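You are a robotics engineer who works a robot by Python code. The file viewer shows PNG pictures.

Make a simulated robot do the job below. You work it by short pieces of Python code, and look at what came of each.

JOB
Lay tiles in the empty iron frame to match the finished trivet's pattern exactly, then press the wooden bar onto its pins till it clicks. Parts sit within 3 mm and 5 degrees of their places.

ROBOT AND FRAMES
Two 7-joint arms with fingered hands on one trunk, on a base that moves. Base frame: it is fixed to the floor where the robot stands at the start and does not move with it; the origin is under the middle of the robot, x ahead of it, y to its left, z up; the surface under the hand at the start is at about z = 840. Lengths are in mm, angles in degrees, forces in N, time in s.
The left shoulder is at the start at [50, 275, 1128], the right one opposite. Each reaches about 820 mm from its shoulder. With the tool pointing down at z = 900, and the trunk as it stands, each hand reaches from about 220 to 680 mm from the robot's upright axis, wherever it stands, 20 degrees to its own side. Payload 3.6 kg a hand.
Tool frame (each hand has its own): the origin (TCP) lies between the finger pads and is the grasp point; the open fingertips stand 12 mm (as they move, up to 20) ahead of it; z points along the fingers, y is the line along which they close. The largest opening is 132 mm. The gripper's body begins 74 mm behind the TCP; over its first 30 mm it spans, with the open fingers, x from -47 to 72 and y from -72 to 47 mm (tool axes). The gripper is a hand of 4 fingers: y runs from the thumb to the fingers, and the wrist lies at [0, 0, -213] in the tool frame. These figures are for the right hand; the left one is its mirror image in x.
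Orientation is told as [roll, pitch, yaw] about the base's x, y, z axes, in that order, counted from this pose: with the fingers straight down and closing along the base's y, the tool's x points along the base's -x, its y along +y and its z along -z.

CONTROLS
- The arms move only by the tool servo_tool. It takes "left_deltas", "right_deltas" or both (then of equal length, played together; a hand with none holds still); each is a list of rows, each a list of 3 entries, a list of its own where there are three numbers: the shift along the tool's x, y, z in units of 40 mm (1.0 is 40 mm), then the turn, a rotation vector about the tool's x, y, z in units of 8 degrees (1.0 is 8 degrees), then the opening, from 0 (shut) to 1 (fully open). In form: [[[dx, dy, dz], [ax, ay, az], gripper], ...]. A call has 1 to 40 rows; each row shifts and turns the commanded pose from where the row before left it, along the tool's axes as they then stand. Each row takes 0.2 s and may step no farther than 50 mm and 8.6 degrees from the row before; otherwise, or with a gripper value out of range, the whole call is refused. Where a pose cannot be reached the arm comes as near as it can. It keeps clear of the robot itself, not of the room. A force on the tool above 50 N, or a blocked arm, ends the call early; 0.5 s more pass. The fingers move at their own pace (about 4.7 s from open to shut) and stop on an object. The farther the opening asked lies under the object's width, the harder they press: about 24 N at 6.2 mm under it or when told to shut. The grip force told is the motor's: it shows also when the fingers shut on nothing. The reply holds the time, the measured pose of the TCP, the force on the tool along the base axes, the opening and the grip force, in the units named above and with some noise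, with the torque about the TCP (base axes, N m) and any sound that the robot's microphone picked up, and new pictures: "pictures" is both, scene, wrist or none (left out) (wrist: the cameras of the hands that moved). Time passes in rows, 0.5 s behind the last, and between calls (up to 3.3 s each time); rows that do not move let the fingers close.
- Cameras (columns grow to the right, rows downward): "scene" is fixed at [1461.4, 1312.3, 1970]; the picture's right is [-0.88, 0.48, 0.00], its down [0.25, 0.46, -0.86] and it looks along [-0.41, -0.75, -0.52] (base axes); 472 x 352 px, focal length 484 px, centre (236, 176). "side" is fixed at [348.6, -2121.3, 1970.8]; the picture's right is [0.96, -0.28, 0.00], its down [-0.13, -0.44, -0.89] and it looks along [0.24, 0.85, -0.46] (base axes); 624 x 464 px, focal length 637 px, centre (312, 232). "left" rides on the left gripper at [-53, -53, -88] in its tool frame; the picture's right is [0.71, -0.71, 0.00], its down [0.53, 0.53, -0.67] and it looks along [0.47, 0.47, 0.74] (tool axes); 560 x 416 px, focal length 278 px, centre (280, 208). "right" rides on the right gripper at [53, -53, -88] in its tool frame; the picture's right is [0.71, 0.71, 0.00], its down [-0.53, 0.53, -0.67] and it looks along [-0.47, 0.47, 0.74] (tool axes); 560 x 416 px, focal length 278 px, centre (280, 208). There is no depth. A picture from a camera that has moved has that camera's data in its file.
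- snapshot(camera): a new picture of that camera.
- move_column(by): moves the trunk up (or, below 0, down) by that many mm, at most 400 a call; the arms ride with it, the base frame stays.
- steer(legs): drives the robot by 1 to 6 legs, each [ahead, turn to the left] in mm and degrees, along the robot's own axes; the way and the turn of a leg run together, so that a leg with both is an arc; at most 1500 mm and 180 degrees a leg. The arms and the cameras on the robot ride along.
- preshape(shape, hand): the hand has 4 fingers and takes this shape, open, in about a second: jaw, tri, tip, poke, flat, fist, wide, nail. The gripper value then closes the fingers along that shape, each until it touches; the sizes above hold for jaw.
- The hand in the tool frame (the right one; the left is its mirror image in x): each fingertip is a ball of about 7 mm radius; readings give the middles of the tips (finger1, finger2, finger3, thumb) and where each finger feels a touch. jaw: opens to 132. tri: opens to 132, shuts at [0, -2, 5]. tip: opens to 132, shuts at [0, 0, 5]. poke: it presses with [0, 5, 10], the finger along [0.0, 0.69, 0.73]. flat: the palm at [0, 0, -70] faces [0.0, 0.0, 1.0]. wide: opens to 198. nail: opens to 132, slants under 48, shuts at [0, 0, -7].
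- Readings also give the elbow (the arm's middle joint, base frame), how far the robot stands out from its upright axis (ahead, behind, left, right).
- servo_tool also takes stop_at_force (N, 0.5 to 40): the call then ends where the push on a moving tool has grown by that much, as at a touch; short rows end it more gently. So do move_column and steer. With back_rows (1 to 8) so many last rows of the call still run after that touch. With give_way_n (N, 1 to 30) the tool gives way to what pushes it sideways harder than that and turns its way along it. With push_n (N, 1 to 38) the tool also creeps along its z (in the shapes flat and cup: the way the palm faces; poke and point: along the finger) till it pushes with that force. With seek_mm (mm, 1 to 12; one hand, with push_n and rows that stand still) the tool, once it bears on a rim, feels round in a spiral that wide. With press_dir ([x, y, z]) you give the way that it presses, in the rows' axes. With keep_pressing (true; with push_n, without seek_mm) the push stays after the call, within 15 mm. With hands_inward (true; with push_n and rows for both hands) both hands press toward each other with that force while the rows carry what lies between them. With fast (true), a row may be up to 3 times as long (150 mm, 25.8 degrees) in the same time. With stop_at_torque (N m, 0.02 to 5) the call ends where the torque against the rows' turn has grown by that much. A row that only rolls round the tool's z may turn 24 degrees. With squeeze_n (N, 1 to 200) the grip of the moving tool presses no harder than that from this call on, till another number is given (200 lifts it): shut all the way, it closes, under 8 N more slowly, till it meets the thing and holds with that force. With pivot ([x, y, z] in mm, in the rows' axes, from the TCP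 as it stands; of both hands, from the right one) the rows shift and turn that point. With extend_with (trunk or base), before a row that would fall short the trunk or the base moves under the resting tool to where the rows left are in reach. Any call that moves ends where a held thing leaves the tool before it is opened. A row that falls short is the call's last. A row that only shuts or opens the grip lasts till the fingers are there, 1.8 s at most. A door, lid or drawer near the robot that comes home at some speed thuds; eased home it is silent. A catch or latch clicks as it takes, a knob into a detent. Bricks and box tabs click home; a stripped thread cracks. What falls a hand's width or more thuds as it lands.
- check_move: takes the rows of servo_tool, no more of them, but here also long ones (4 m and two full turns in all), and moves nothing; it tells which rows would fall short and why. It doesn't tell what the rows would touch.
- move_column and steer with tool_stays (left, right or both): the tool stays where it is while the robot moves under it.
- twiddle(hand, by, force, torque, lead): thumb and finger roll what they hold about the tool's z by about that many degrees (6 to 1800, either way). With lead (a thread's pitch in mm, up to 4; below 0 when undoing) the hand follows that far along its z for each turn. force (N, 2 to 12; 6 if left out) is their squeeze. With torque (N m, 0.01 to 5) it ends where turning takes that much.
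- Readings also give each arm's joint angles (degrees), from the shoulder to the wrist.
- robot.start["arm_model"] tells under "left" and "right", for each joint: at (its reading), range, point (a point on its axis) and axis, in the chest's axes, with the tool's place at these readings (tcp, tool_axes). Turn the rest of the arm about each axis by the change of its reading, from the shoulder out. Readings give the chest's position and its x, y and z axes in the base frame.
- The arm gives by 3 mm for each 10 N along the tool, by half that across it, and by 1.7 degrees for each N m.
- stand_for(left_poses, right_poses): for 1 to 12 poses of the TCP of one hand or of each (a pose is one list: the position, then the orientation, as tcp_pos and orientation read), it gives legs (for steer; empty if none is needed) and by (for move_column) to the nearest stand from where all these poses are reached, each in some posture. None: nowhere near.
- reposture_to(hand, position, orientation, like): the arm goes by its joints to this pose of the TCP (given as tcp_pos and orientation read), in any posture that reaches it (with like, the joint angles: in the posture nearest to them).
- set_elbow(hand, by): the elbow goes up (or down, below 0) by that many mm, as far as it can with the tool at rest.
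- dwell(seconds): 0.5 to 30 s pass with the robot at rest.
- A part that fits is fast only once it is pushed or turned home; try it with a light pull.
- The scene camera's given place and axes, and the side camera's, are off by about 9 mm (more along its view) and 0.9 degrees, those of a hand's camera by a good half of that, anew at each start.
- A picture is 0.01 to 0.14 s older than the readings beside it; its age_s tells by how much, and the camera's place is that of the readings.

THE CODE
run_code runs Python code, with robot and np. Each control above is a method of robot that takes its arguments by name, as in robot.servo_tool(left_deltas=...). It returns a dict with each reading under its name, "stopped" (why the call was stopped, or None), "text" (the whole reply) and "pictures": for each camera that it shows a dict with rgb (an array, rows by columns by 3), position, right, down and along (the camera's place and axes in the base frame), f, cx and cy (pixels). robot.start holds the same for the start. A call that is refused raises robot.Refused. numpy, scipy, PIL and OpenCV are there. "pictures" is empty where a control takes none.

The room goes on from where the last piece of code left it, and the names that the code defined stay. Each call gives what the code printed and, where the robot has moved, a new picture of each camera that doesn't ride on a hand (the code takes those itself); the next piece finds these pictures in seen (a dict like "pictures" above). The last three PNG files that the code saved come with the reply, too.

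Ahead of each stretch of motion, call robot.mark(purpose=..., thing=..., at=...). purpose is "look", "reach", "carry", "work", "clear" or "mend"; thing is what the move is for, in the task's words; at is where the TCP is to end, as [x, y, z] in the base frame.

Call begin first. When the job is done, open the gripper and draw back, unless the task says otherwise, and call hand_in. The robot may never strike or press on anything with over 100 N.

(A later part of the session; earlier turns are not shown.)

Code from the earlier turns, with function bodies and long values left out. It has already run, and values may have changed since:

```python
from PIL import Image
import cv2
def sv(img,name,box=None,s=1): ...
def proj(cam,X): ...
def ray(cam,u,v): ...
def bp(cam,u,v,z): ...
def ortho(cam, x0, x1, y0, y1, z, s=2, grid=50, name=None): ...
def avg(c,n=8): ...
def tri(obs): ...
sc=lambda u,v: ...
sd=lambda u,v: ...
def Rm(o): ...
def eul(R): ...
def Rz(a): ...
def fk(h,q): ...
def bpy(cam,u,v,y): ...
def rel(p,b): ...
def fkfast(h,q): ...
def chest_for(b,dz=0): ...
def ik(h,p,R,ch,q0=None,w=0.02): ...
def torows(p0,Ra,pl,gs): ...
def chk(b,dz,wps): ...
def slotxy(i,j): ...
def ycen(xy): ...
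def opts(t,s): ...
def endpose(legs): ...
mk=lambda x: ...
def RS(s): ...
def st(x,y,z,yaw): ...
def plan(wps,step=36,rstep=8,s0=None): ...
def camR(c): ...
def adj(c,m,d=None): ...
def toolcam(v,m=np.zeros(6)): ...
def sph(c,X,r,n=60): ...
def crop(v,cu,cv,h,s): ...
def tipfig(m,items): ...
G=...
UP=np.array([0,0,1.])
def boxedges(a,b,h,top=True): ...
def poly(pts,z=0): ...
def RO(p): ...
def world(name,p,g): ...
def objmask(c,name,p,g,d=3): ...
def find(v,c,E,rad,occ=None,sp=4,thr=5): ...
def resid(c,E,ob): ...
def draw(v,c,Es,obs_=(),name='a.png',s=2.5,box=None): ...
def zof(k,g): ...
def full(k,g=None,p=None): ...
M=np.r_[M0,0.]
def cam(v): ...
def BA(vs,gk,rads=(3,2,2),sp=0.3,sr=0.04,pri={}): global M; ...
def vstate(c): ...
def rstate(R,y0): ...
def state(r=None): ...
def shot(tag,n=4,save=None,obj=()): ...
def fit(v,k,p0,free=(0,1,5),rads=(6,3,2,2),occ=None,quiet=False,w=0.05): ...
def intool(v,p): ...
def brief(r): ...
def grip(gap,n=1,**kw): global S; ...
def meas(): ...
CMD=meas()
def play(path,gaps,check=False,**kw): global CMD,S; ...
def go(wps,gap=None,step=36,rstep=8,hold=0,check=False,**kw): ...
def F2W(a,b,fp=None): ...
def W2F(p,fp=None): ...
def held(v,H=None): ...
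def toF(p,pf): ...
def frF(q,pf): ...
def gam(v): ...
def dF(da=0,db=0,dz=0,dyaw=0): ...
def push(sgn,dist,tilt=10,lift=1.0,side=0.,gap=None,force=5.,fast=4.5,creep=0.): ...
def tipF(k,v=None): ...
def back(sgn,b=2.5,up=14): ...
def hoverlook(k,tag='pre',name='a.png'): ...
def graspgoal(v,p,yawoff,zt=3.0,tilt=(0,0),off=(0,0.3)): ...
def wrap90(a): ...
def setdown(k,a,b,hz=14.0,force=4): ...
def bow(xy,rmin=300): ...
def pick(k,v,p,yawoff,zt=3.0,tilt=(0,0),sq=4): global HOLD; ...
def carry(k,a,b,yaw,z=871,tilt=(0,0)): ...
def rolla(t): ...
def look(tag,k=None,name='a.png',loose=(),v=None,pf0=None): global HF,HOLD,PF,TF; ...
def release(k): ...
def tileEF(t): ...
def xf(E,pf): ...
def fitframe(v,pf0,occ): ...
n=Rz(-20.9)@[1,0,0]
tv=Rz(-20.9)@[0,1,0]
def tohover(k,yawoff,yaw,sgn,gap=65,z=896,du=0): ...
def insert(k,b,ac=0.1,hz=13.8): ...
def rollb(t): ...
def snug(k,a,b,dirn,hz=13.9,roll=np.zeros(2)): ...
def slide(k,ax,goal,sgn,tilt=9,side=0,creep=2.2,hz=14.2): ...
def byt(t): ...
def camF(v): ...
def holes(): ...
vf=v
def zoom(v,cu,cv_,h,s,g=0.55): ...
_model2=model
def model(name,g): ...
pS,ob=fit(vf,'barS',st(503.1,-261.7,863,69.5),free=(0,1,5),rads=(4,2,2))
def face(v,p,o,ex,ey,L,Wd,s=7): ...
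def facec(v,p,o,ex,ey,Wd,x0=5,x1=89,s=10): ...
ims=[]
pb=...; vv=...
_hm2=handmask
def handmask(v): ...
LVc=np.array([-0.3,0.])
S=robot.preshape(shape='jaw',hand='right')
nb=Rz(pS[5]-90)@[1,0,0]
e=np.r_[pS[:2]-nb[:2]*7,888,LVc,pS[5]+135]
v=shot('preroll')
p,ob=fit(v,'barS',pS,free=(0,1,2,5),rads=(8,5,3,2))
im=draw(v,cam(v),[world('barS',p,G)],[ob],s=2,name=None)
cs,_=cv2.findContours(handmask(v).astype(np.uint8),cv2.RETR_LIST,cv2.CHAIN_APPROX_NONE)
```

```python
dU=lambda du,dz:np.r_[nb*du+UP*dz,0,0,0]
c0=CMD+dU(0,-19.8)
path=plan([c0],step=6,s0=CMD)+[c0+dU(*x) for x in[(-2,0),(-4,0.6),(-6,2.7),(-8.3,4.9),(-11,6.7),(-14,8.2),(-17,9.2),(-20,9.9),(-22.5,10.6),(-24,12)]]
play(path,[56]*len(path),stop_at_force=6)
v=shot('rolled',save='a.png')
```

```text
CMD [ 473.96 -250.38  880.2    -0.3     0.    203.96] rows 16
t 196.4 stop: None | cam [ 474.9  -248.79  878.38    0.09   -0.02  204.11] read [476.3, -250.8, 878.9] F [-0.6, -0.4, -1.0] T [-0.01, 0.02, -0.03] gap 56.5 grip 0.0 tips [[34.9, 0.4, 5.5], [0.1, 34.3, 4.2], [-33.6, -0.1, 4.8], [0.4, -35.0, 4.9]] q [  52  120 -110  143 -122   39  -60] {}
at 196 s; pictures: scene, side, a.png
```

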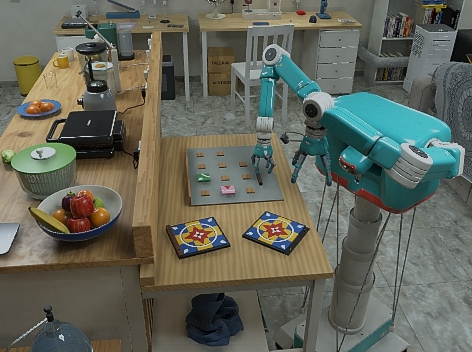

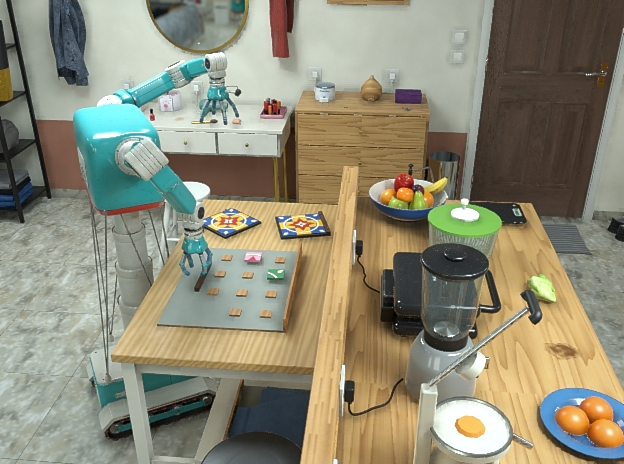

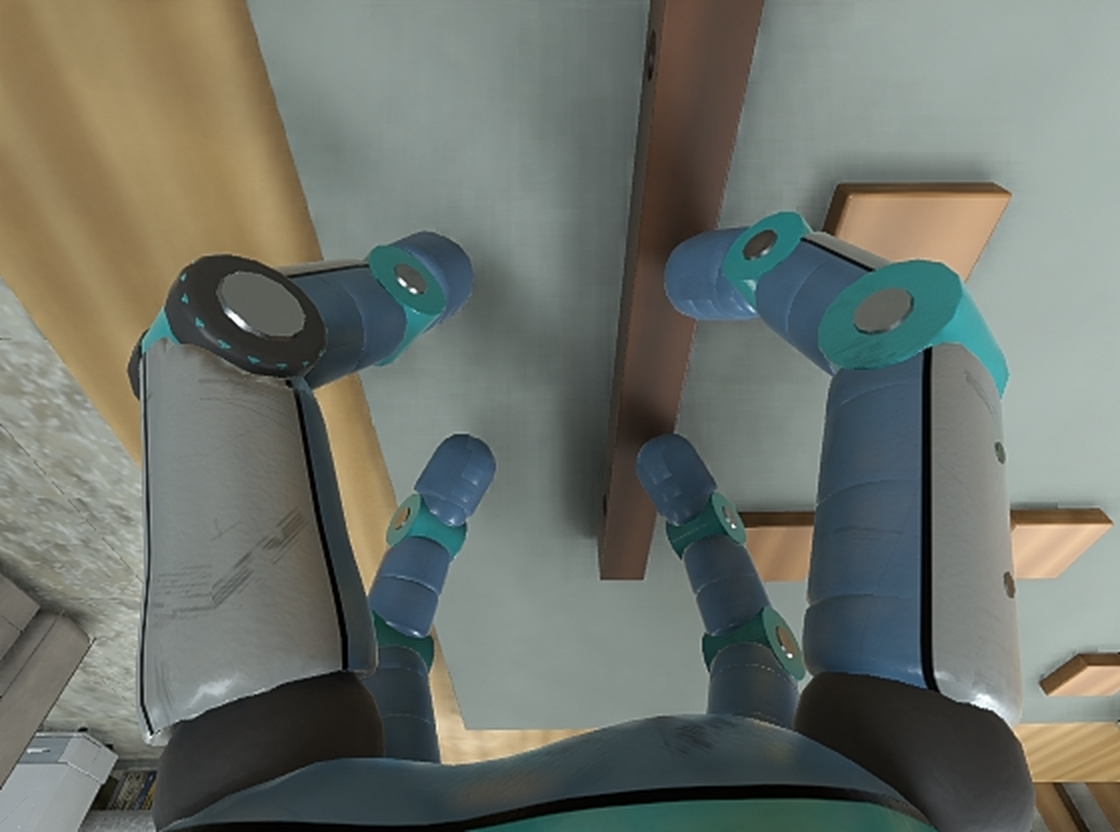

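```python
p0=pS.copy();p0[:3]-=nb*10
pS2,ob=fit(v,'barS',p0,free=(0,1,5),rads=(10,6,3));pS2,ob=fit(v,'barS',pS2,free=(0,1,2,5),rads=(3,2,2));print(intool(v,pS2)[0],(pS2[:3]-v['st'][:3])@nb)
draw(v,cam(v),[world('barS',pS2,G)],[ob],s=2)
xs=face(v,pS2,[60,7.3,0],[1,0,0],[0,0,-1],24,16,s=25);Image.fromarray(np.hstack([xs,zoom(v,326,28,25,9,1)])).save('b.png')
nb=Rz(pS2[5]-90)@[1,0,0];tb=Rz(pS2[5])@[1,0,0]
g=graspgoal(v,pS2,135,1.5,(0,0),off=(0,0))
def lean(c,phi,shift,edge):
    q=c.copy();q[3:5]+=np.cross(UP,-nb)[:2]*phi;q[:3]=c[:3]+RS(c)@edge+shift-RS(q)@edge;return q
edge=np.array([-7.3*.707,-7.3*.707,17.5])
test=[g,lean(g,3,-tb*15+UP*8,edge),lean(g,15,-tb*65+UP*10,edge),lean(g,31,-tb*100+UP*2,edge),lean(g,31,-tb*100+UP*6-nb*22,edge),lean(g,15,-tb*100+UP*20-nb*20,edge),lean(g,0,-tb*100+UP*20-nb*15,edge)]
print(test[3],robot.check_move(right_deltas=torows(CMD[:3],RS(CMD),[(s[:3],RS(s)) for s in test],[.3]*len(test)))['text'])
```

```text
fit barS [ 494.71 -257.93  863.      0.      0.     68.5 ] n 223 med 0.27 inl 0.71
fit barS [ 495.56 -254.92  864.93    0.      0.     68.52] n 223 med 0.18 inl 0.83
[16.34 14.05 13.46] 21.482945942863378
numpy/_core/fromnumeric.py:3860: RuntimeWarning: Mean of empty slice.
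  return _methods._mean(a, axis=axis, dtype=dtype,
numpy/_core/_methods.py:136: RuntimeWarning: invalid value encountered in divide
  ret = um.true_divide(
code65:10: RuntimeWarning: invalid value encountered in cast
  core=im[3*s:-3*s,700:1200];m=np.median(core,axis=(0,1));return np.clip(128+(im/m-1)*450,0,255).astype(np.uint8)
[ 448.64 -345.87  871.48  -11.74  -28.83  203.37] right hand would fall short: row 4, 5, 6 (row 4: joint 3, 5 at its end (1 is at the shoulder); short by 22.0 mm and 10.0 degrees; another posture of the arm reaches the last pose; with extend_with the robot looks for a place from which the rows are in reach)
right fingertips at the last pose, as now bent (base frame): [[477.0, -331.0, 882.0], [458.0, -376.0, 882.0], [414.0, -358.0, 882.0], [431.0, -312.0, 882.0]]
at 196 s; pictures: scene, side, a.png, b.png
```

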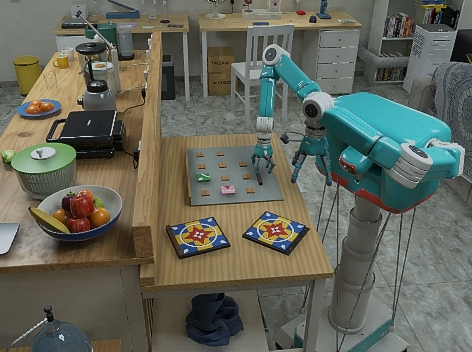

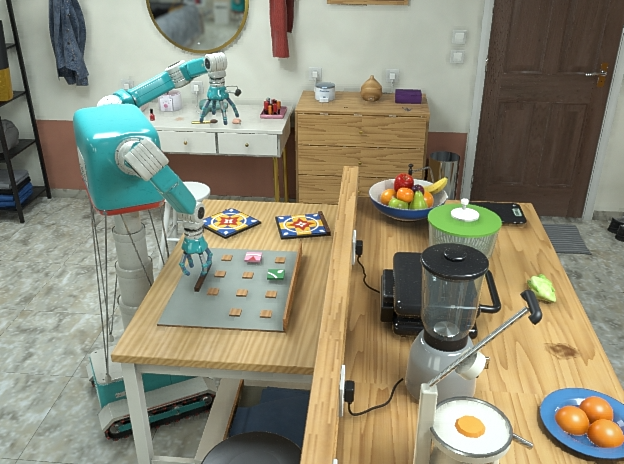

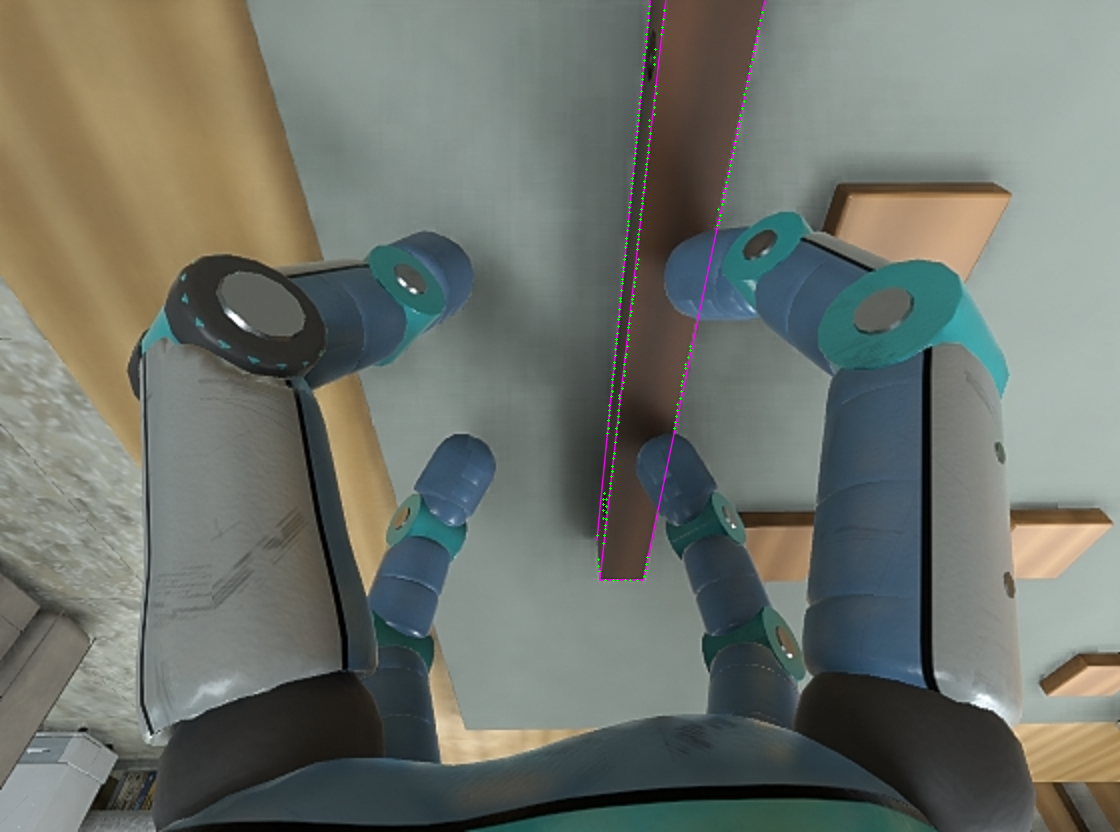

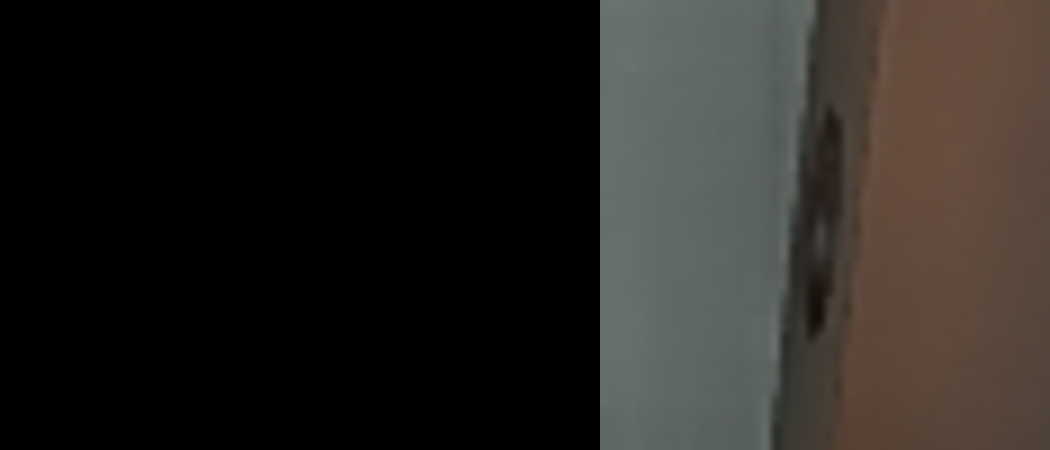

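```python
best=[]
for z in np.arange(861,866,0.5):
    q,ob=fit(v,'barS',np.r_[pS2[:2],z,pS2[3:]],free=(0,1,5),rads=(4,2),quiet=True);u=proj(cam(v),q[:3]+RO(q)@[59.9,7.3,-8]);best.append((abs(u[1]-27.8),q))
pS2=min(best,key=lambda x:x[0])[1];print(pS2,intool(v,pS2)[0])
g=graspgoal(v,pS2,135,1.5,(0,0),off=(0,0))
for sv_,su in[(130,0),(150,0),(170,0),(170,15),(100,20)]:
    sh=-tb*sv_+nb*su
    test=[g]+[lean(g,31*f,sh*f+UP*6,edge) for f in(.2,.4,.6,.8,1)]+[lean(g,33,sh+UP*6-nb*24,edge),lean(g,15,sh+UP*20-nb*20,edge),lean(g,0,sh+UP*20-nb*15,edge)]
    print(sv_,su,robot.check_move(right_deltas=torows(CMD[:3],RS(CMD),[(s[:3],RS(s)) for s in test],[.3]*len(test)))['text'].split('\n')[0])
for u,w in[(468,727),(380,470)]:X=bp(cam(v),u/2,w/2,847);print(X@n,X@tv)
```

```text
[ 494.49 -258.71  862.5     0.      0.     68.52] [13.82 17.08 15.88]
130 0 right hand would fall short: row 5, 6, 7, 8 (row 5: joint 3, 5 at its end (1 is at the shoulder); short by 14.0 mm and 3.0 degrees; another posture of the arm reaches the last pose; with extend_with the robot looks for a place from which the rows are in reach)
150 0 right hand would fall short: row 5, 6, 7, 8 (row 5: joint 3, 5 at its end (1 is at the shoulder); short by 11.0 mm and 2.0 degrees; another posture of the arm reaches the last pose; with extend_with the robot looks for a place from which the rows are in reach)
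170 0 right hand would fall short: row 5, 6, 7, 8 (row 5: joint 3, 5 at its end (1 is at the shoulder); short by 11.0 mm and 2.0 degrees; another posture of the arm reaches the last pose; with extend_with the robot looks for a place from which the rows are in reach)
170 15 right hand would fall short: row 5, 6, 7, 8 (row 5: joint 3, 5 at its end (1 is at the shoulder); short by 5.0 mm and 1.0 degrees; another posture of the arm reaches the last pose; with extend_with the robot looks for a place from which the rows are in reach)
100 20 right hand would fall short: row 5, 6, 7, 8 (row 5: joint 3, 5 at its end (1 is at the shoulder); short by 9.0 mm and 3.0 degrees; another posture of the arm reaches the last pose; with extend_with the robot looks for a place from which the rows are in reach)
480.553994305138 -334.3078018706078
475.84365318944765 -117.30884588704706
at 196 s; pictures: scene, side
```

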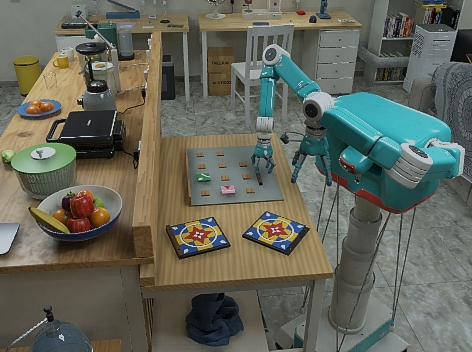

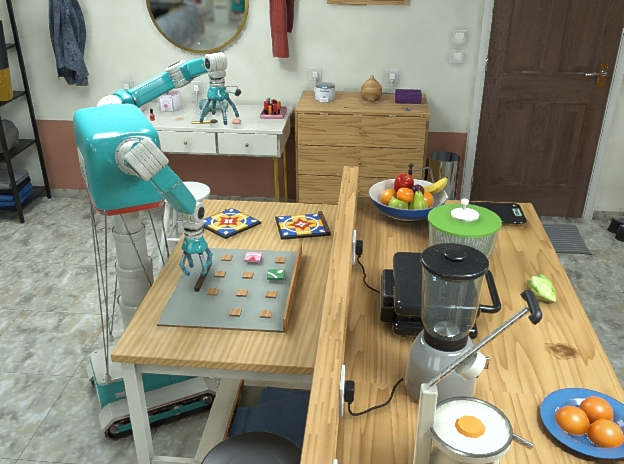

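```python
for sv_,su in[(40,112),(147,112),(170,60)]:
    sh=-tv*sv_+n*su
    test=[g]+[lean(g,31*f*f,sh*f+UP*6,edge) for f in(.2,.4,.6,.8,.9,1)]+[lean(g,33,sh+UP*6-nb*24,edge),lean(g,15,sh+UP*25-nb*20,edge),lean(g,0,sh+UP*20-nb*15,edge)]
    print(sv_,su,robot.check_move(right_deltas=torows(CMD[:3],RS(CMD),[(s[:3],RS(s)) for s in test],[.3]*len(test)))['text'].split('\n')[0])
    q=np.array(S['right_joint angles']);chs=(np.array(S['chest position']),np.array(S['chest axes']).T)
    for s in test[:8]: q,er,_=ik('right',s[:3],RS(s),chs,q)
    print(q,er)
c=cam(vf)
for u,w in[(635,330),(730,400),(878,497),(943,541),(868,592),(800,552),(660,654),(721,681),(670,716),(612,685),(525,598)]:X=bp(c,u/2.3,w/2.3,854);print(round(X@n),round(X@tv),end=' | ')
print(pS2[:3]@n,pS2[:3]@tv)
```

```text
40 112 right hand would fall short: row 7, 8 (row 7: joint 3, 5 at its end (1 is at the shoulder); short by 7.0 mm and 4.0 degrees; another posture of the arm reaches the last pose; with extend_with the robot looks for a place from which the rows are in reach)
[  89.63  131.96 -147.    134.38 -164.     33.99  -43.55] 26.6322156312052
147 112 right hand would fall short: row 7, 8 (row 7: joint 3, 5 at its end (1 is at the shoulder); short by 4.0 mm and 2.0 degrees; another posture of the arm reaches the last pose; with extend_with the robot looks for a place from which the rows are in reach)
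[  84.65  138.96 -147.    119.23 -164.     14.02  -51.33] 12.739238218200983
170 60 right hand would fall short: row 7, 8 (row 7: joint 3, 5 at its end (1 is at the shoulder); short by 10.0 mm and 4.0 degrees; another posture of the arm reaches the last pose; with extend_with the robot looks for a place from which the rows are in reach)
[  79.88  147.   -147.    120.49 -164.      8.64  -57.81] 18.454866920517894
590 -27 | 623 -28 | 683 -28 | 716 -28 | 718 -60 | 683 -60 | 683 -135 | 716 -136 | 718 -171 | 682 -165 | 623 -136 | 554.2512672949493 -65.2858811592859
at 196 s; pictures: scene, side
```

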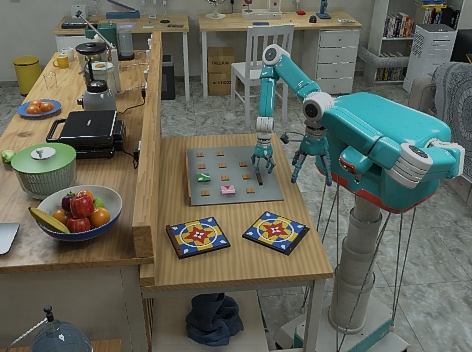

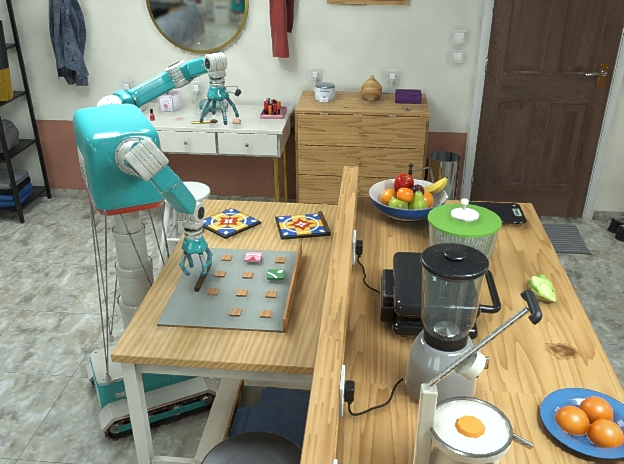

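```python
def leanpose(u,v_,z,phi,yaw=114.1):
    # pose (commanded) that puts the bar's pivot edge at (u,v,z), leaning toward +v
    q=np.r_[0,0,0,g[3:5]+np.cross(UP,tv)[:2]*phi,yaw];q[:3]=n*u+tv*v_+UP*z-RS(q)@edge;return q
E0=g[:3]+RS(g)@edge;print(E0@n,E0@tv,E0[2])
for u in(620,653):
    test=[g]+plan([g+[0,0,16,0,0,0],leanpose(u-20,-103,E0[2]+22,12,135),leanpose(u,-108,E0[2]+16,31)],step=40,rstep=20,s0=g)+[leanpose(u,-108,E0[2]+2,33),leanpose(u,-84,E0[2]+6,33),leanpose(u,-90,E0[2]+25,15),leanpose(u,-93,E0[2]+5,0)]
    print(robot.check_move(right_deltas=torows(CMD[:3],RS(CMD),[(s[:3],RS(s)) for s in test],[.3]*len(test)))['text'].split('\n')[0])
    q=np.array(S['right_joint angles'])
    for s in test[:-2]: q,er,_=ik('right',s[:3],RS(s),chs,q)
    print(q,er,RS(test[-3])@edge@tv)
```

```text
546.6781687218399 -67.12831889484563 848.2994920552167
every row is in reach
[  59.58   93.84 -102.9   127.75 -116.8    80.94   41.64] 0.0006497169335022014 -3.5296253593718645
every row is in reach
[  61.56   92.4  -102.5   121.27 -113.94   80.04   36.25] 0.000559125233886482 -3.5296253593718645
at 196 s; pictures: scene, side
```

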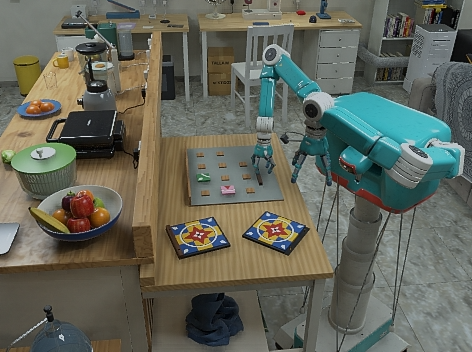

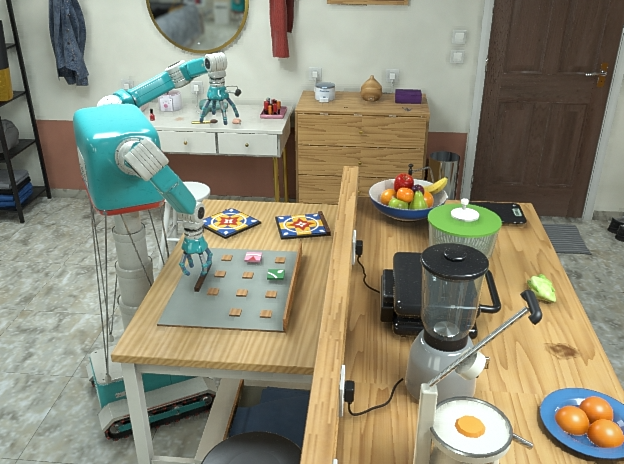

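```python
robot.mark(purpose='mend',thing='wooden bar',at=[*g[:2],864])
go([CMD+np.r_[nb*8+UP*2.5,0,0,0],g+[0,0,14,0,0,0],g],gap=46,step=6,stop_at_force=5)
def barfit(v,k,p0,free,rads=(8,5,3,2),w=0.05):
    return fit(v,k,p0,free=free,rads=rads,w=w)
v=shot('atbarS');p,ob=barfit(v,'barS',pS2,(0,1,5));print(intool(v,p)[0]);p2,ob=barfit(v,'barS',p,(0,1,2,5),(2,2));print(intool(v,p2)[0])
draw(v,cam(v),[world('barS',p,G)],[ob],s=2);
```

```text
CMD [ 493.55 -260.3   865.82   -0.39    0.02  203.38] rows 8
t 198.5 stop: None | cam [ 493.76 -259.67  862.78    0.08   -0.05  203.63] read [495.1, -261.6, 865.6] F [0.7, 0.0, -0.3] T [-0.01, -0.03, 0.0] gap 45.0 grip 0.0 tips [[29.9, 0.0, 5.0], [0.2, 28.6, 5.2], [-28.9, -0.4, 5.4], [-0.4, -29.7, 6.0]] q [  52  116 -109  137 -119   37  -61] {}
fit barS [ 495.25 -257.43  862.5     0.      0.     68.59] n 195 med 0.35 inl 0.65
[ 2.26 -1.45  0.28]
fit barS [ 496.43 -254.41  864.25    0.      0.     68.52] n 192 med 0.16 inl 0.95
[ 4.56 -3.75 -1.47]
at 199 s; pictures: scene, side, a.png
```

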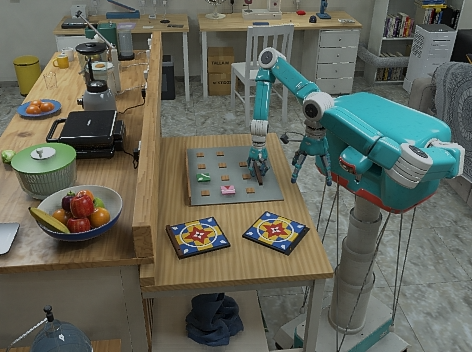

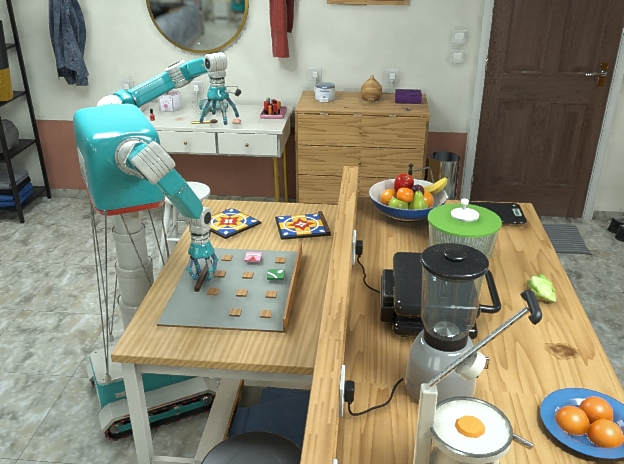

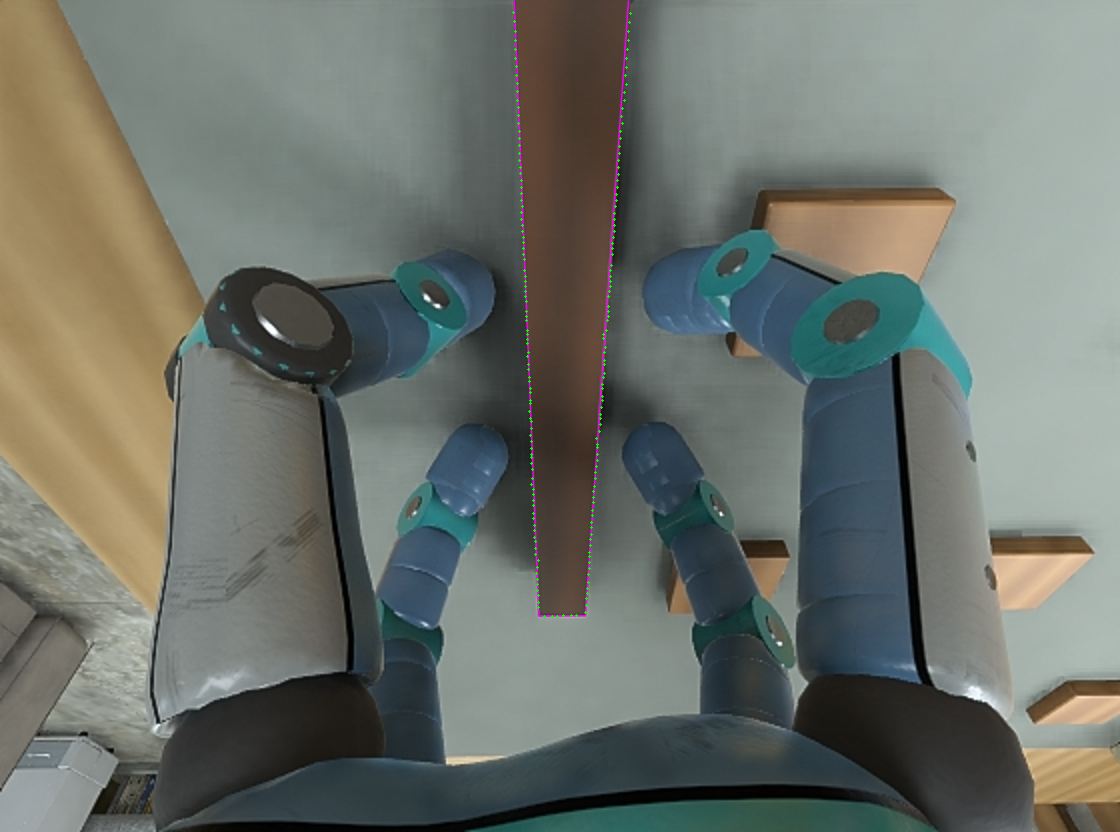

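```python
G['bH']=15.0
grip(14,2,squeeze_n=9)
v=shot('gripbarS');p,ob=barfit(v,'barS',p,(0,1,2,5));HOLD=intool(v,p);print(HOLD[0])
draw(v,cam(v),[world('barS',p,G)],[ob],s=2);
```

```text
t 199.9 stop: None | cam [ 493.78 -259.56  862.96    0.09   -0.06  203.63] read [495.1, -261.5, 865.7] F [0.2, -0.3, 0.5] T [0.01, -0.01, -0.01] gap 19.9 grip 9.2 tips [[17.1, -0.4, 4.8], [-0.1, 15.3, 4.0], [-17.7, -0.5, 5.2], [0.3, -16.0, 4.9]] q [  52  116 -109  137 -119   37  -61] {'left_mean force': [-0.11, 0.05, -0.19], 'right_mean force': [-0.13, -0.08, 0.43], 'right_touch': [[13.5, -2.3, 5.7], [-3.3, 13.4, 5.4], [-13.9, 2.6, 5.1], [3.7, -13.1, 4.4]]}
fit barS [ 494.26 -261.02  863.08    0.      0.     67.66] n 136 med 0.16 inl 0.93
[-0.15  1.53 -0.13]
at 200 s; pictures: scene, side, a.png
```

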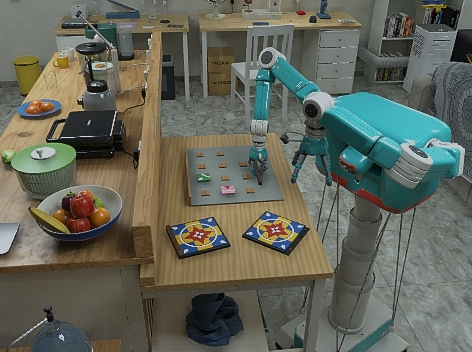

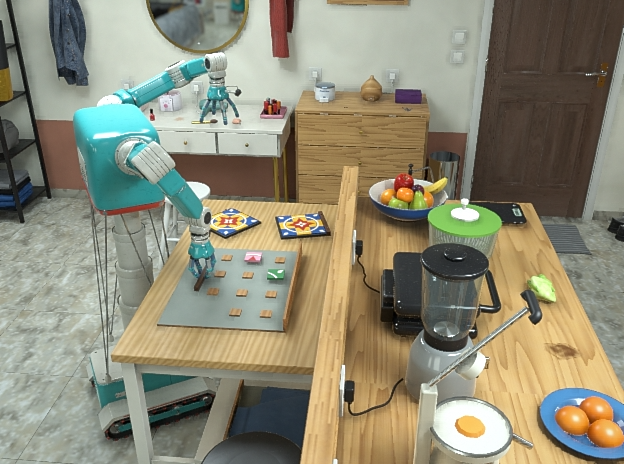

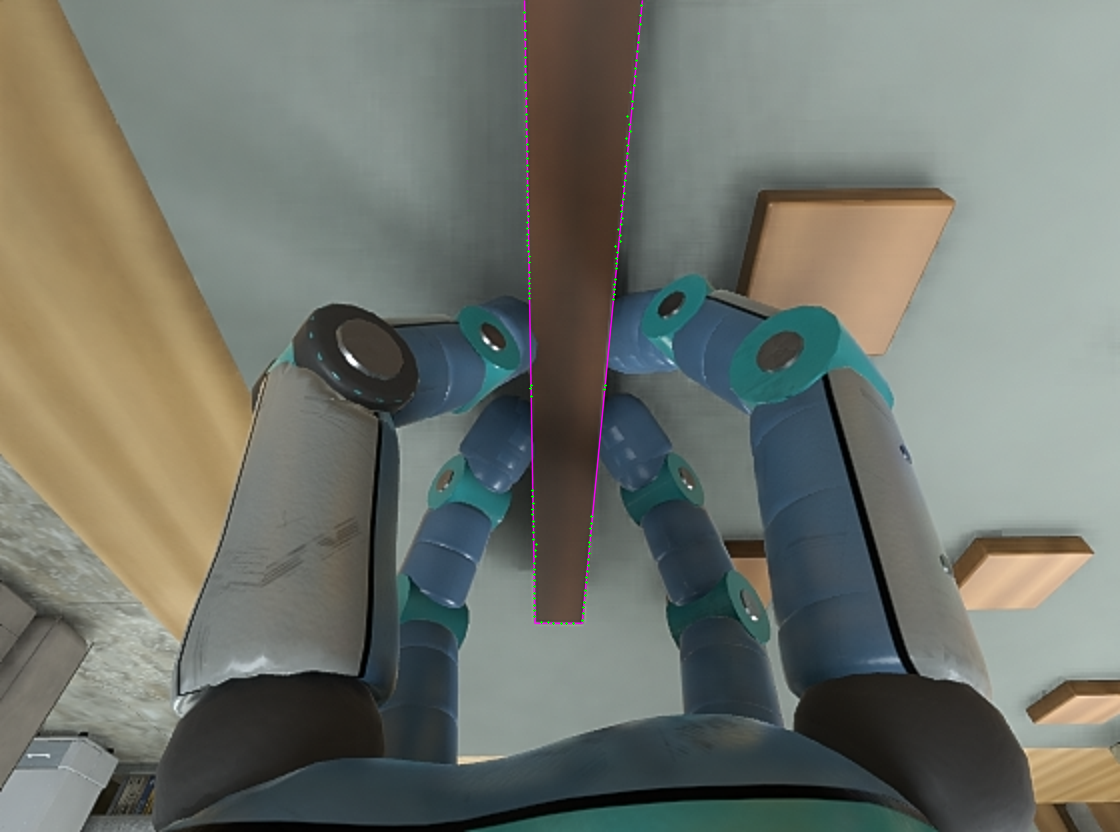

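```python
e=leanpose(653,-110,E0[2]+9,32)
robot.mark(purpose='mend',thing='wooden bar',at=list(e[:3]))
go([CMD+[0,0,16,0,0,0],leanpose(630,-103,E0[2]+24,16,135),leanpose(652,-110,E0[2]+18,30,115),e],step=25,check=True)
if not S['stopped']:
    go([CMD-[0,0,9,0,0,0]],step=1.5,stop_at_force=2.2)
v=shot('leaned',save='a.png');p,ob=barfit(v,'barS',held(v),range(6),(3,2),w=1);print(intool(v,p)[0])
sv(avg('side')['rgb'],'b.png',(190,230,290,320),9)
```

```text
CMD [ 571.9  -332.71  875.99  -30.28   11.43  114.1 ] rows 15
t 203.4 stop: None | cam [ 572.21 -333.12  873.33  -29.91   11.32  114.24] read [571.9, -333.2, 874.8] F [-0.9, -0.7, 0.1] T [0.02, 0.01, -0.01] gap 20.7 grip 9.5 tips [[17.1, -0.4, 4.8], [-0.1, 15.3, 4.0], [-17.7, -0.5, 5.2], [0.3, -16.0, 4.9]] q [  63   97 -106  121 -115   75   32] {'right_touch': [[14.0, -3.0, 4.4], [-2.5, 13.1, 4.7], [-14.0, 3.2, 4.4], [2.2, -13.4, 5.1]]}
CMD [ 571.9  -332.71  866.99  -30.28   11.43  114.1 ] rows 8
t 205.5 stop: None | cam [ 572.74 -331.51  866.22  -29.86   11.26  114.36] read [572.9, -333.8, 865.1] F [0.9, 0.5, 0.8] T [0.0, -0.01, 0.0] gap 20.8 grip 8.2 tips [[17.1, -0.4, 4.8], [-0.1, 15.3, 4.0], [-17.7, -0.5, 5.2], [0.3, -16.0, 4.9]] q [  62   96 -106  120 -115   74   33] {'right_touch': [[14.4, -2.8, 4.8], [-2.6, 12.3, 5.1], [-14.1, 2.8, 4.7], [1.8, -13.6, 4.8]]}
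fit barS [ 571.78 -332.15  866.72  -29.83   11.4   -21.74] n 135 med 0.13 inl 0.91
[0.27 1.23 0.07]
at 205 s; pictures: scene, side, a.png, b.png
```

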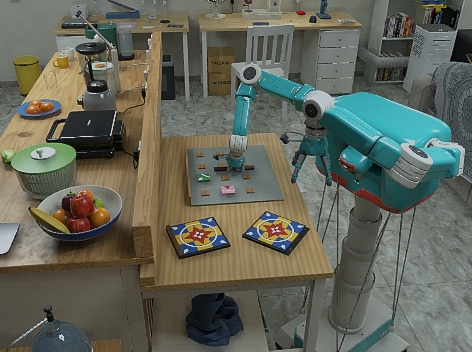

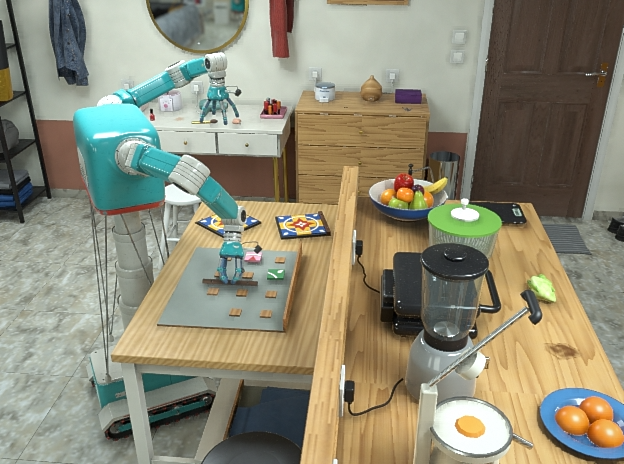

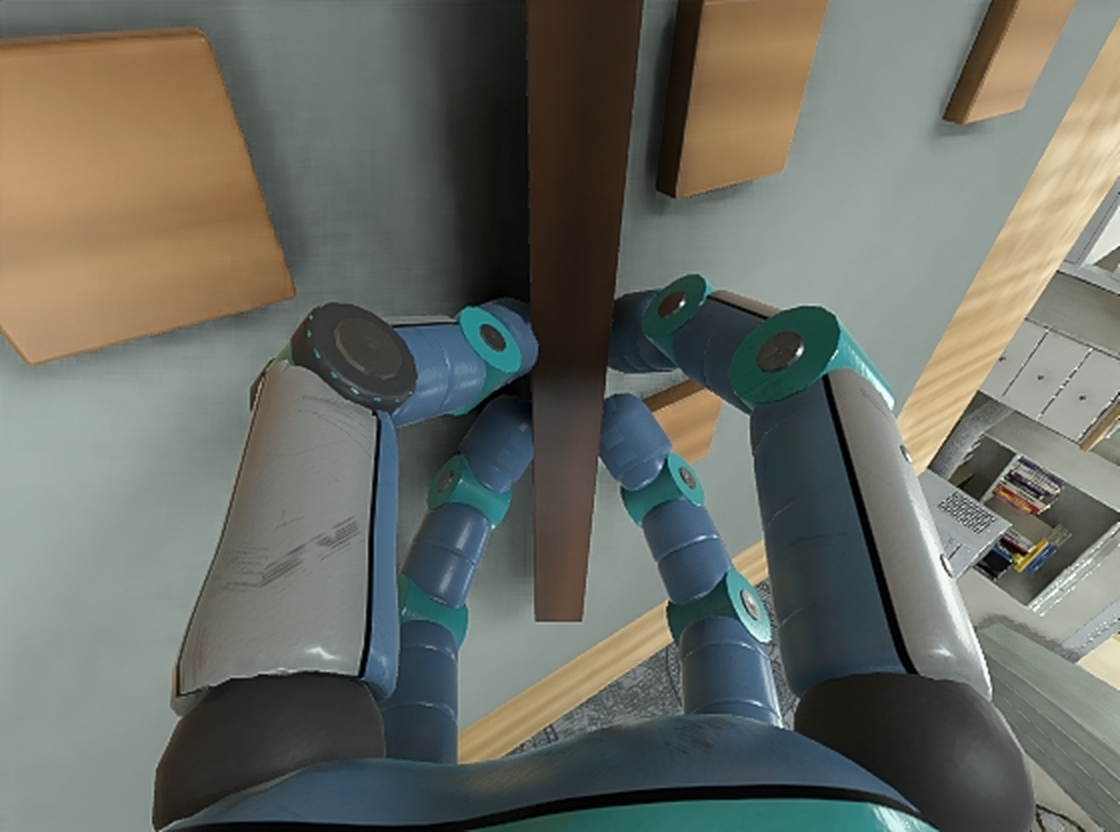

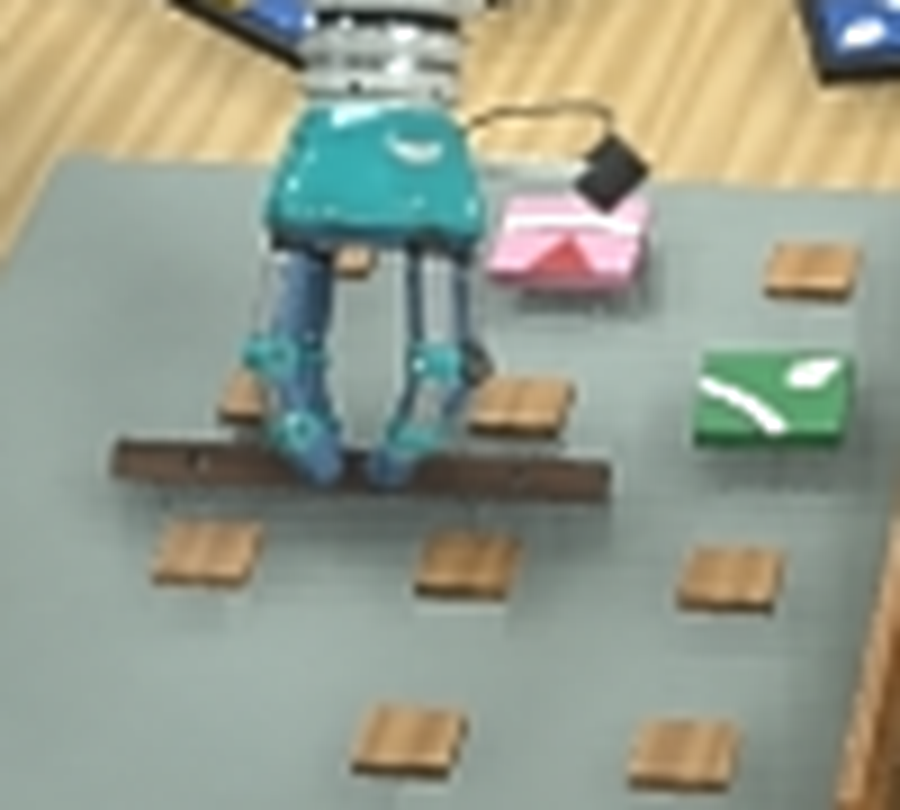

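```python
go([CMD-[0,0,2.8,0,0,0]],step=0.8,stop_at_force=1.8)
c0=CMD.copy();dV=lambda a,z:c0+np.r_[tv*a+UP*z,0,0,0]
path=[c0]+[dV(*x) for x in[(1.5,0.8),(3.5,1.7),(5.5,2.5),(8,3.1),(11,3.5),(14,3.7),(17,3.8)]]
play(path,[26]*4+[26,26,34,44]);v=shot('settled',save='a.png')
sv(avg('side')['rgb'],'b.png',(190,230,290,320),9)
```

```text
CMD [ 572.03 -332.86  865.51  -29.85   11.29  114.35] rows 6
t 206.4 stop: stopped in row 2 (right hand): the force on the tool changed by as much as was asked; the commanded pose now lies on the row's line, as far along as the tool got | cam [ 572.05 -331.82  865.51  -29.86   11.25  114.37] read [572.0, -333.9, 865.5] F [0.4, 0.5, 0.8] T [0.03, -0.02, 0.02] gap 20.9 grip 9.3 tips [[17.1, -0.4, 4.8], [-0.1, 15.3, 4.0], [-17.7, -0.5, 5.2], [0.3, -16.0, 4.9]] q [  62   96 -106  120 -115   74   33] {'right_touch': [[13.7, -3.0, 4.8], [-2.9, 12.8, 4.9], [-13.8, 3.2, 5.0], [2.2, -12.8, 6.2]], 'stopped in row 2 (right hand)': "the force on the tool changed by as much as was asked; the commanded pose now lies on the row's line, as far along as the tool got"}
CMD [ 578.09 -316.98  869.31  -29.85   11.29  114.35] rows 8
t 208.9 stop: None | cam [ 579.13 -317.12  870.12  -29.86   11.2   114.36] read [579.4, -318.1, 870.2] F [-0.3, -0.5, 2.8] T [0.04, 0.0, -0.03] gap 43.4 grip 0.0 tips [[28.0, -0.3, 5.2], [-0.2, 28.2, 5.0], [-25.9, -0.1, 4.6], [-0.4, -27.1, 3.9]] q [  63   94 -105  121 -114   77   34] {'right_touch': [None, None, [-44.4, -2.0, -1.7], [-3.8, -29.1, 11.8]]}
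at 209 s; pictures: scene, side, a.png, b.png
```

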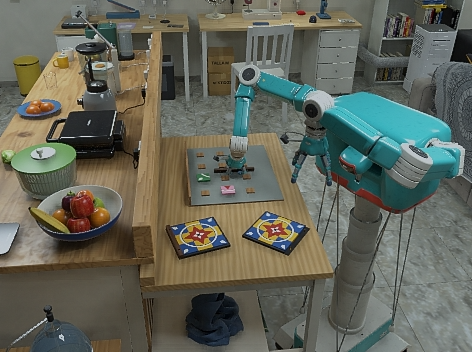

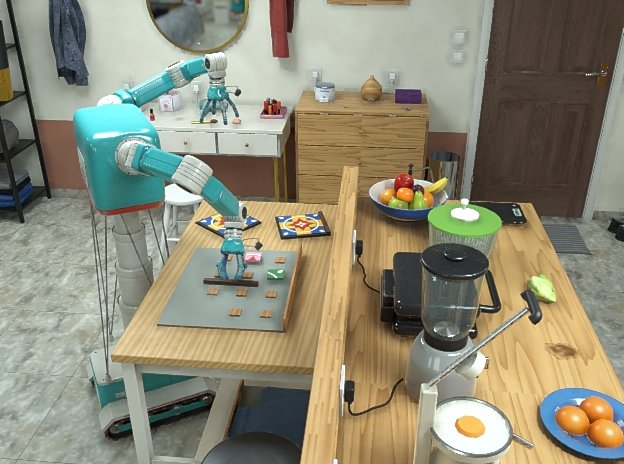

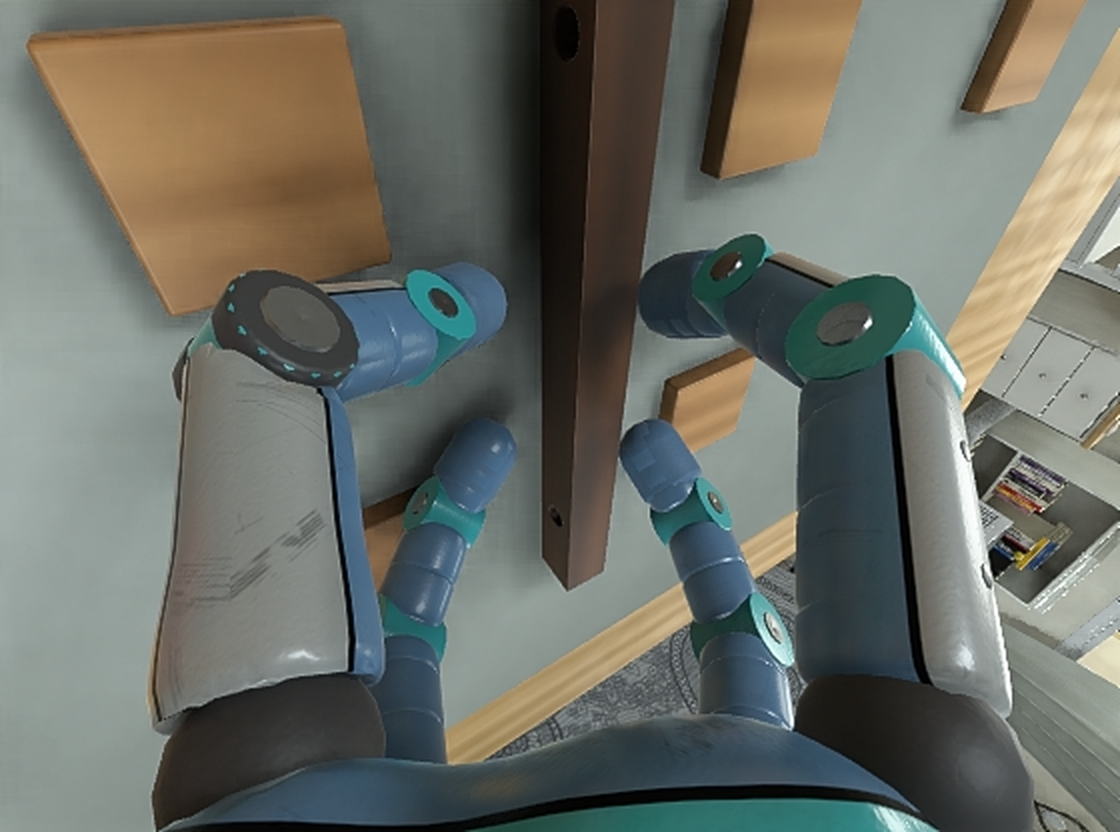

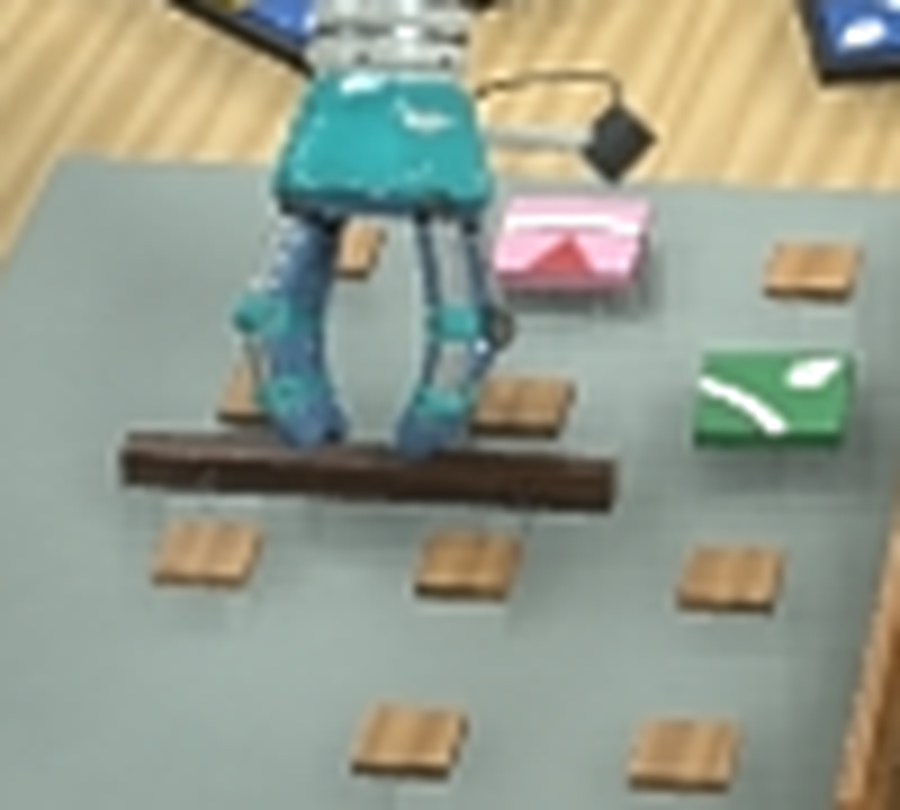

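```python
G['bz']=862.0
h1=bp(cam(v),567/2,33/2,862);h2=bp(cam(v),556/2,517/2,862);print(h1,h2,np.linalg.norm(h1-h2))
pB=st(*((h1+h2)/2),np.degrees(np.arctan2(*(h1-h2)[1::-1])))
pB6,ob=barfit(v,'bar',pB,range(6),(4,3,2));pB,ob=barfit(v,'bar',pB,(0,1,2,5),(4,3,2));print((pB[:3]-v['st'][:3])@n,(pB[:3]-v['st'][:3])@tv,pB[:3]@n,pB[:3]@tv)
draw(v,cam(v),[world('bar',pB,G)],[ob],s=2);
```

```text
[ 635.86 -344.26  862.  ] [ 531.72 -302.93  862.  ] 112.03659012314982
fit bar [ 581.92 -324.68  854.25   -7.92    6.72  -23.52] n 158 med 0.18 inl 0.77
fit bar [ 581.97 -321.89  859.1     0.      0.    -21.63] n 157 med 0.18 inl 0.71
4.350694900496482 -3.4462935479267216 658.504909451895 -93.10089473199848
at 209 s; pictures: a.png
```

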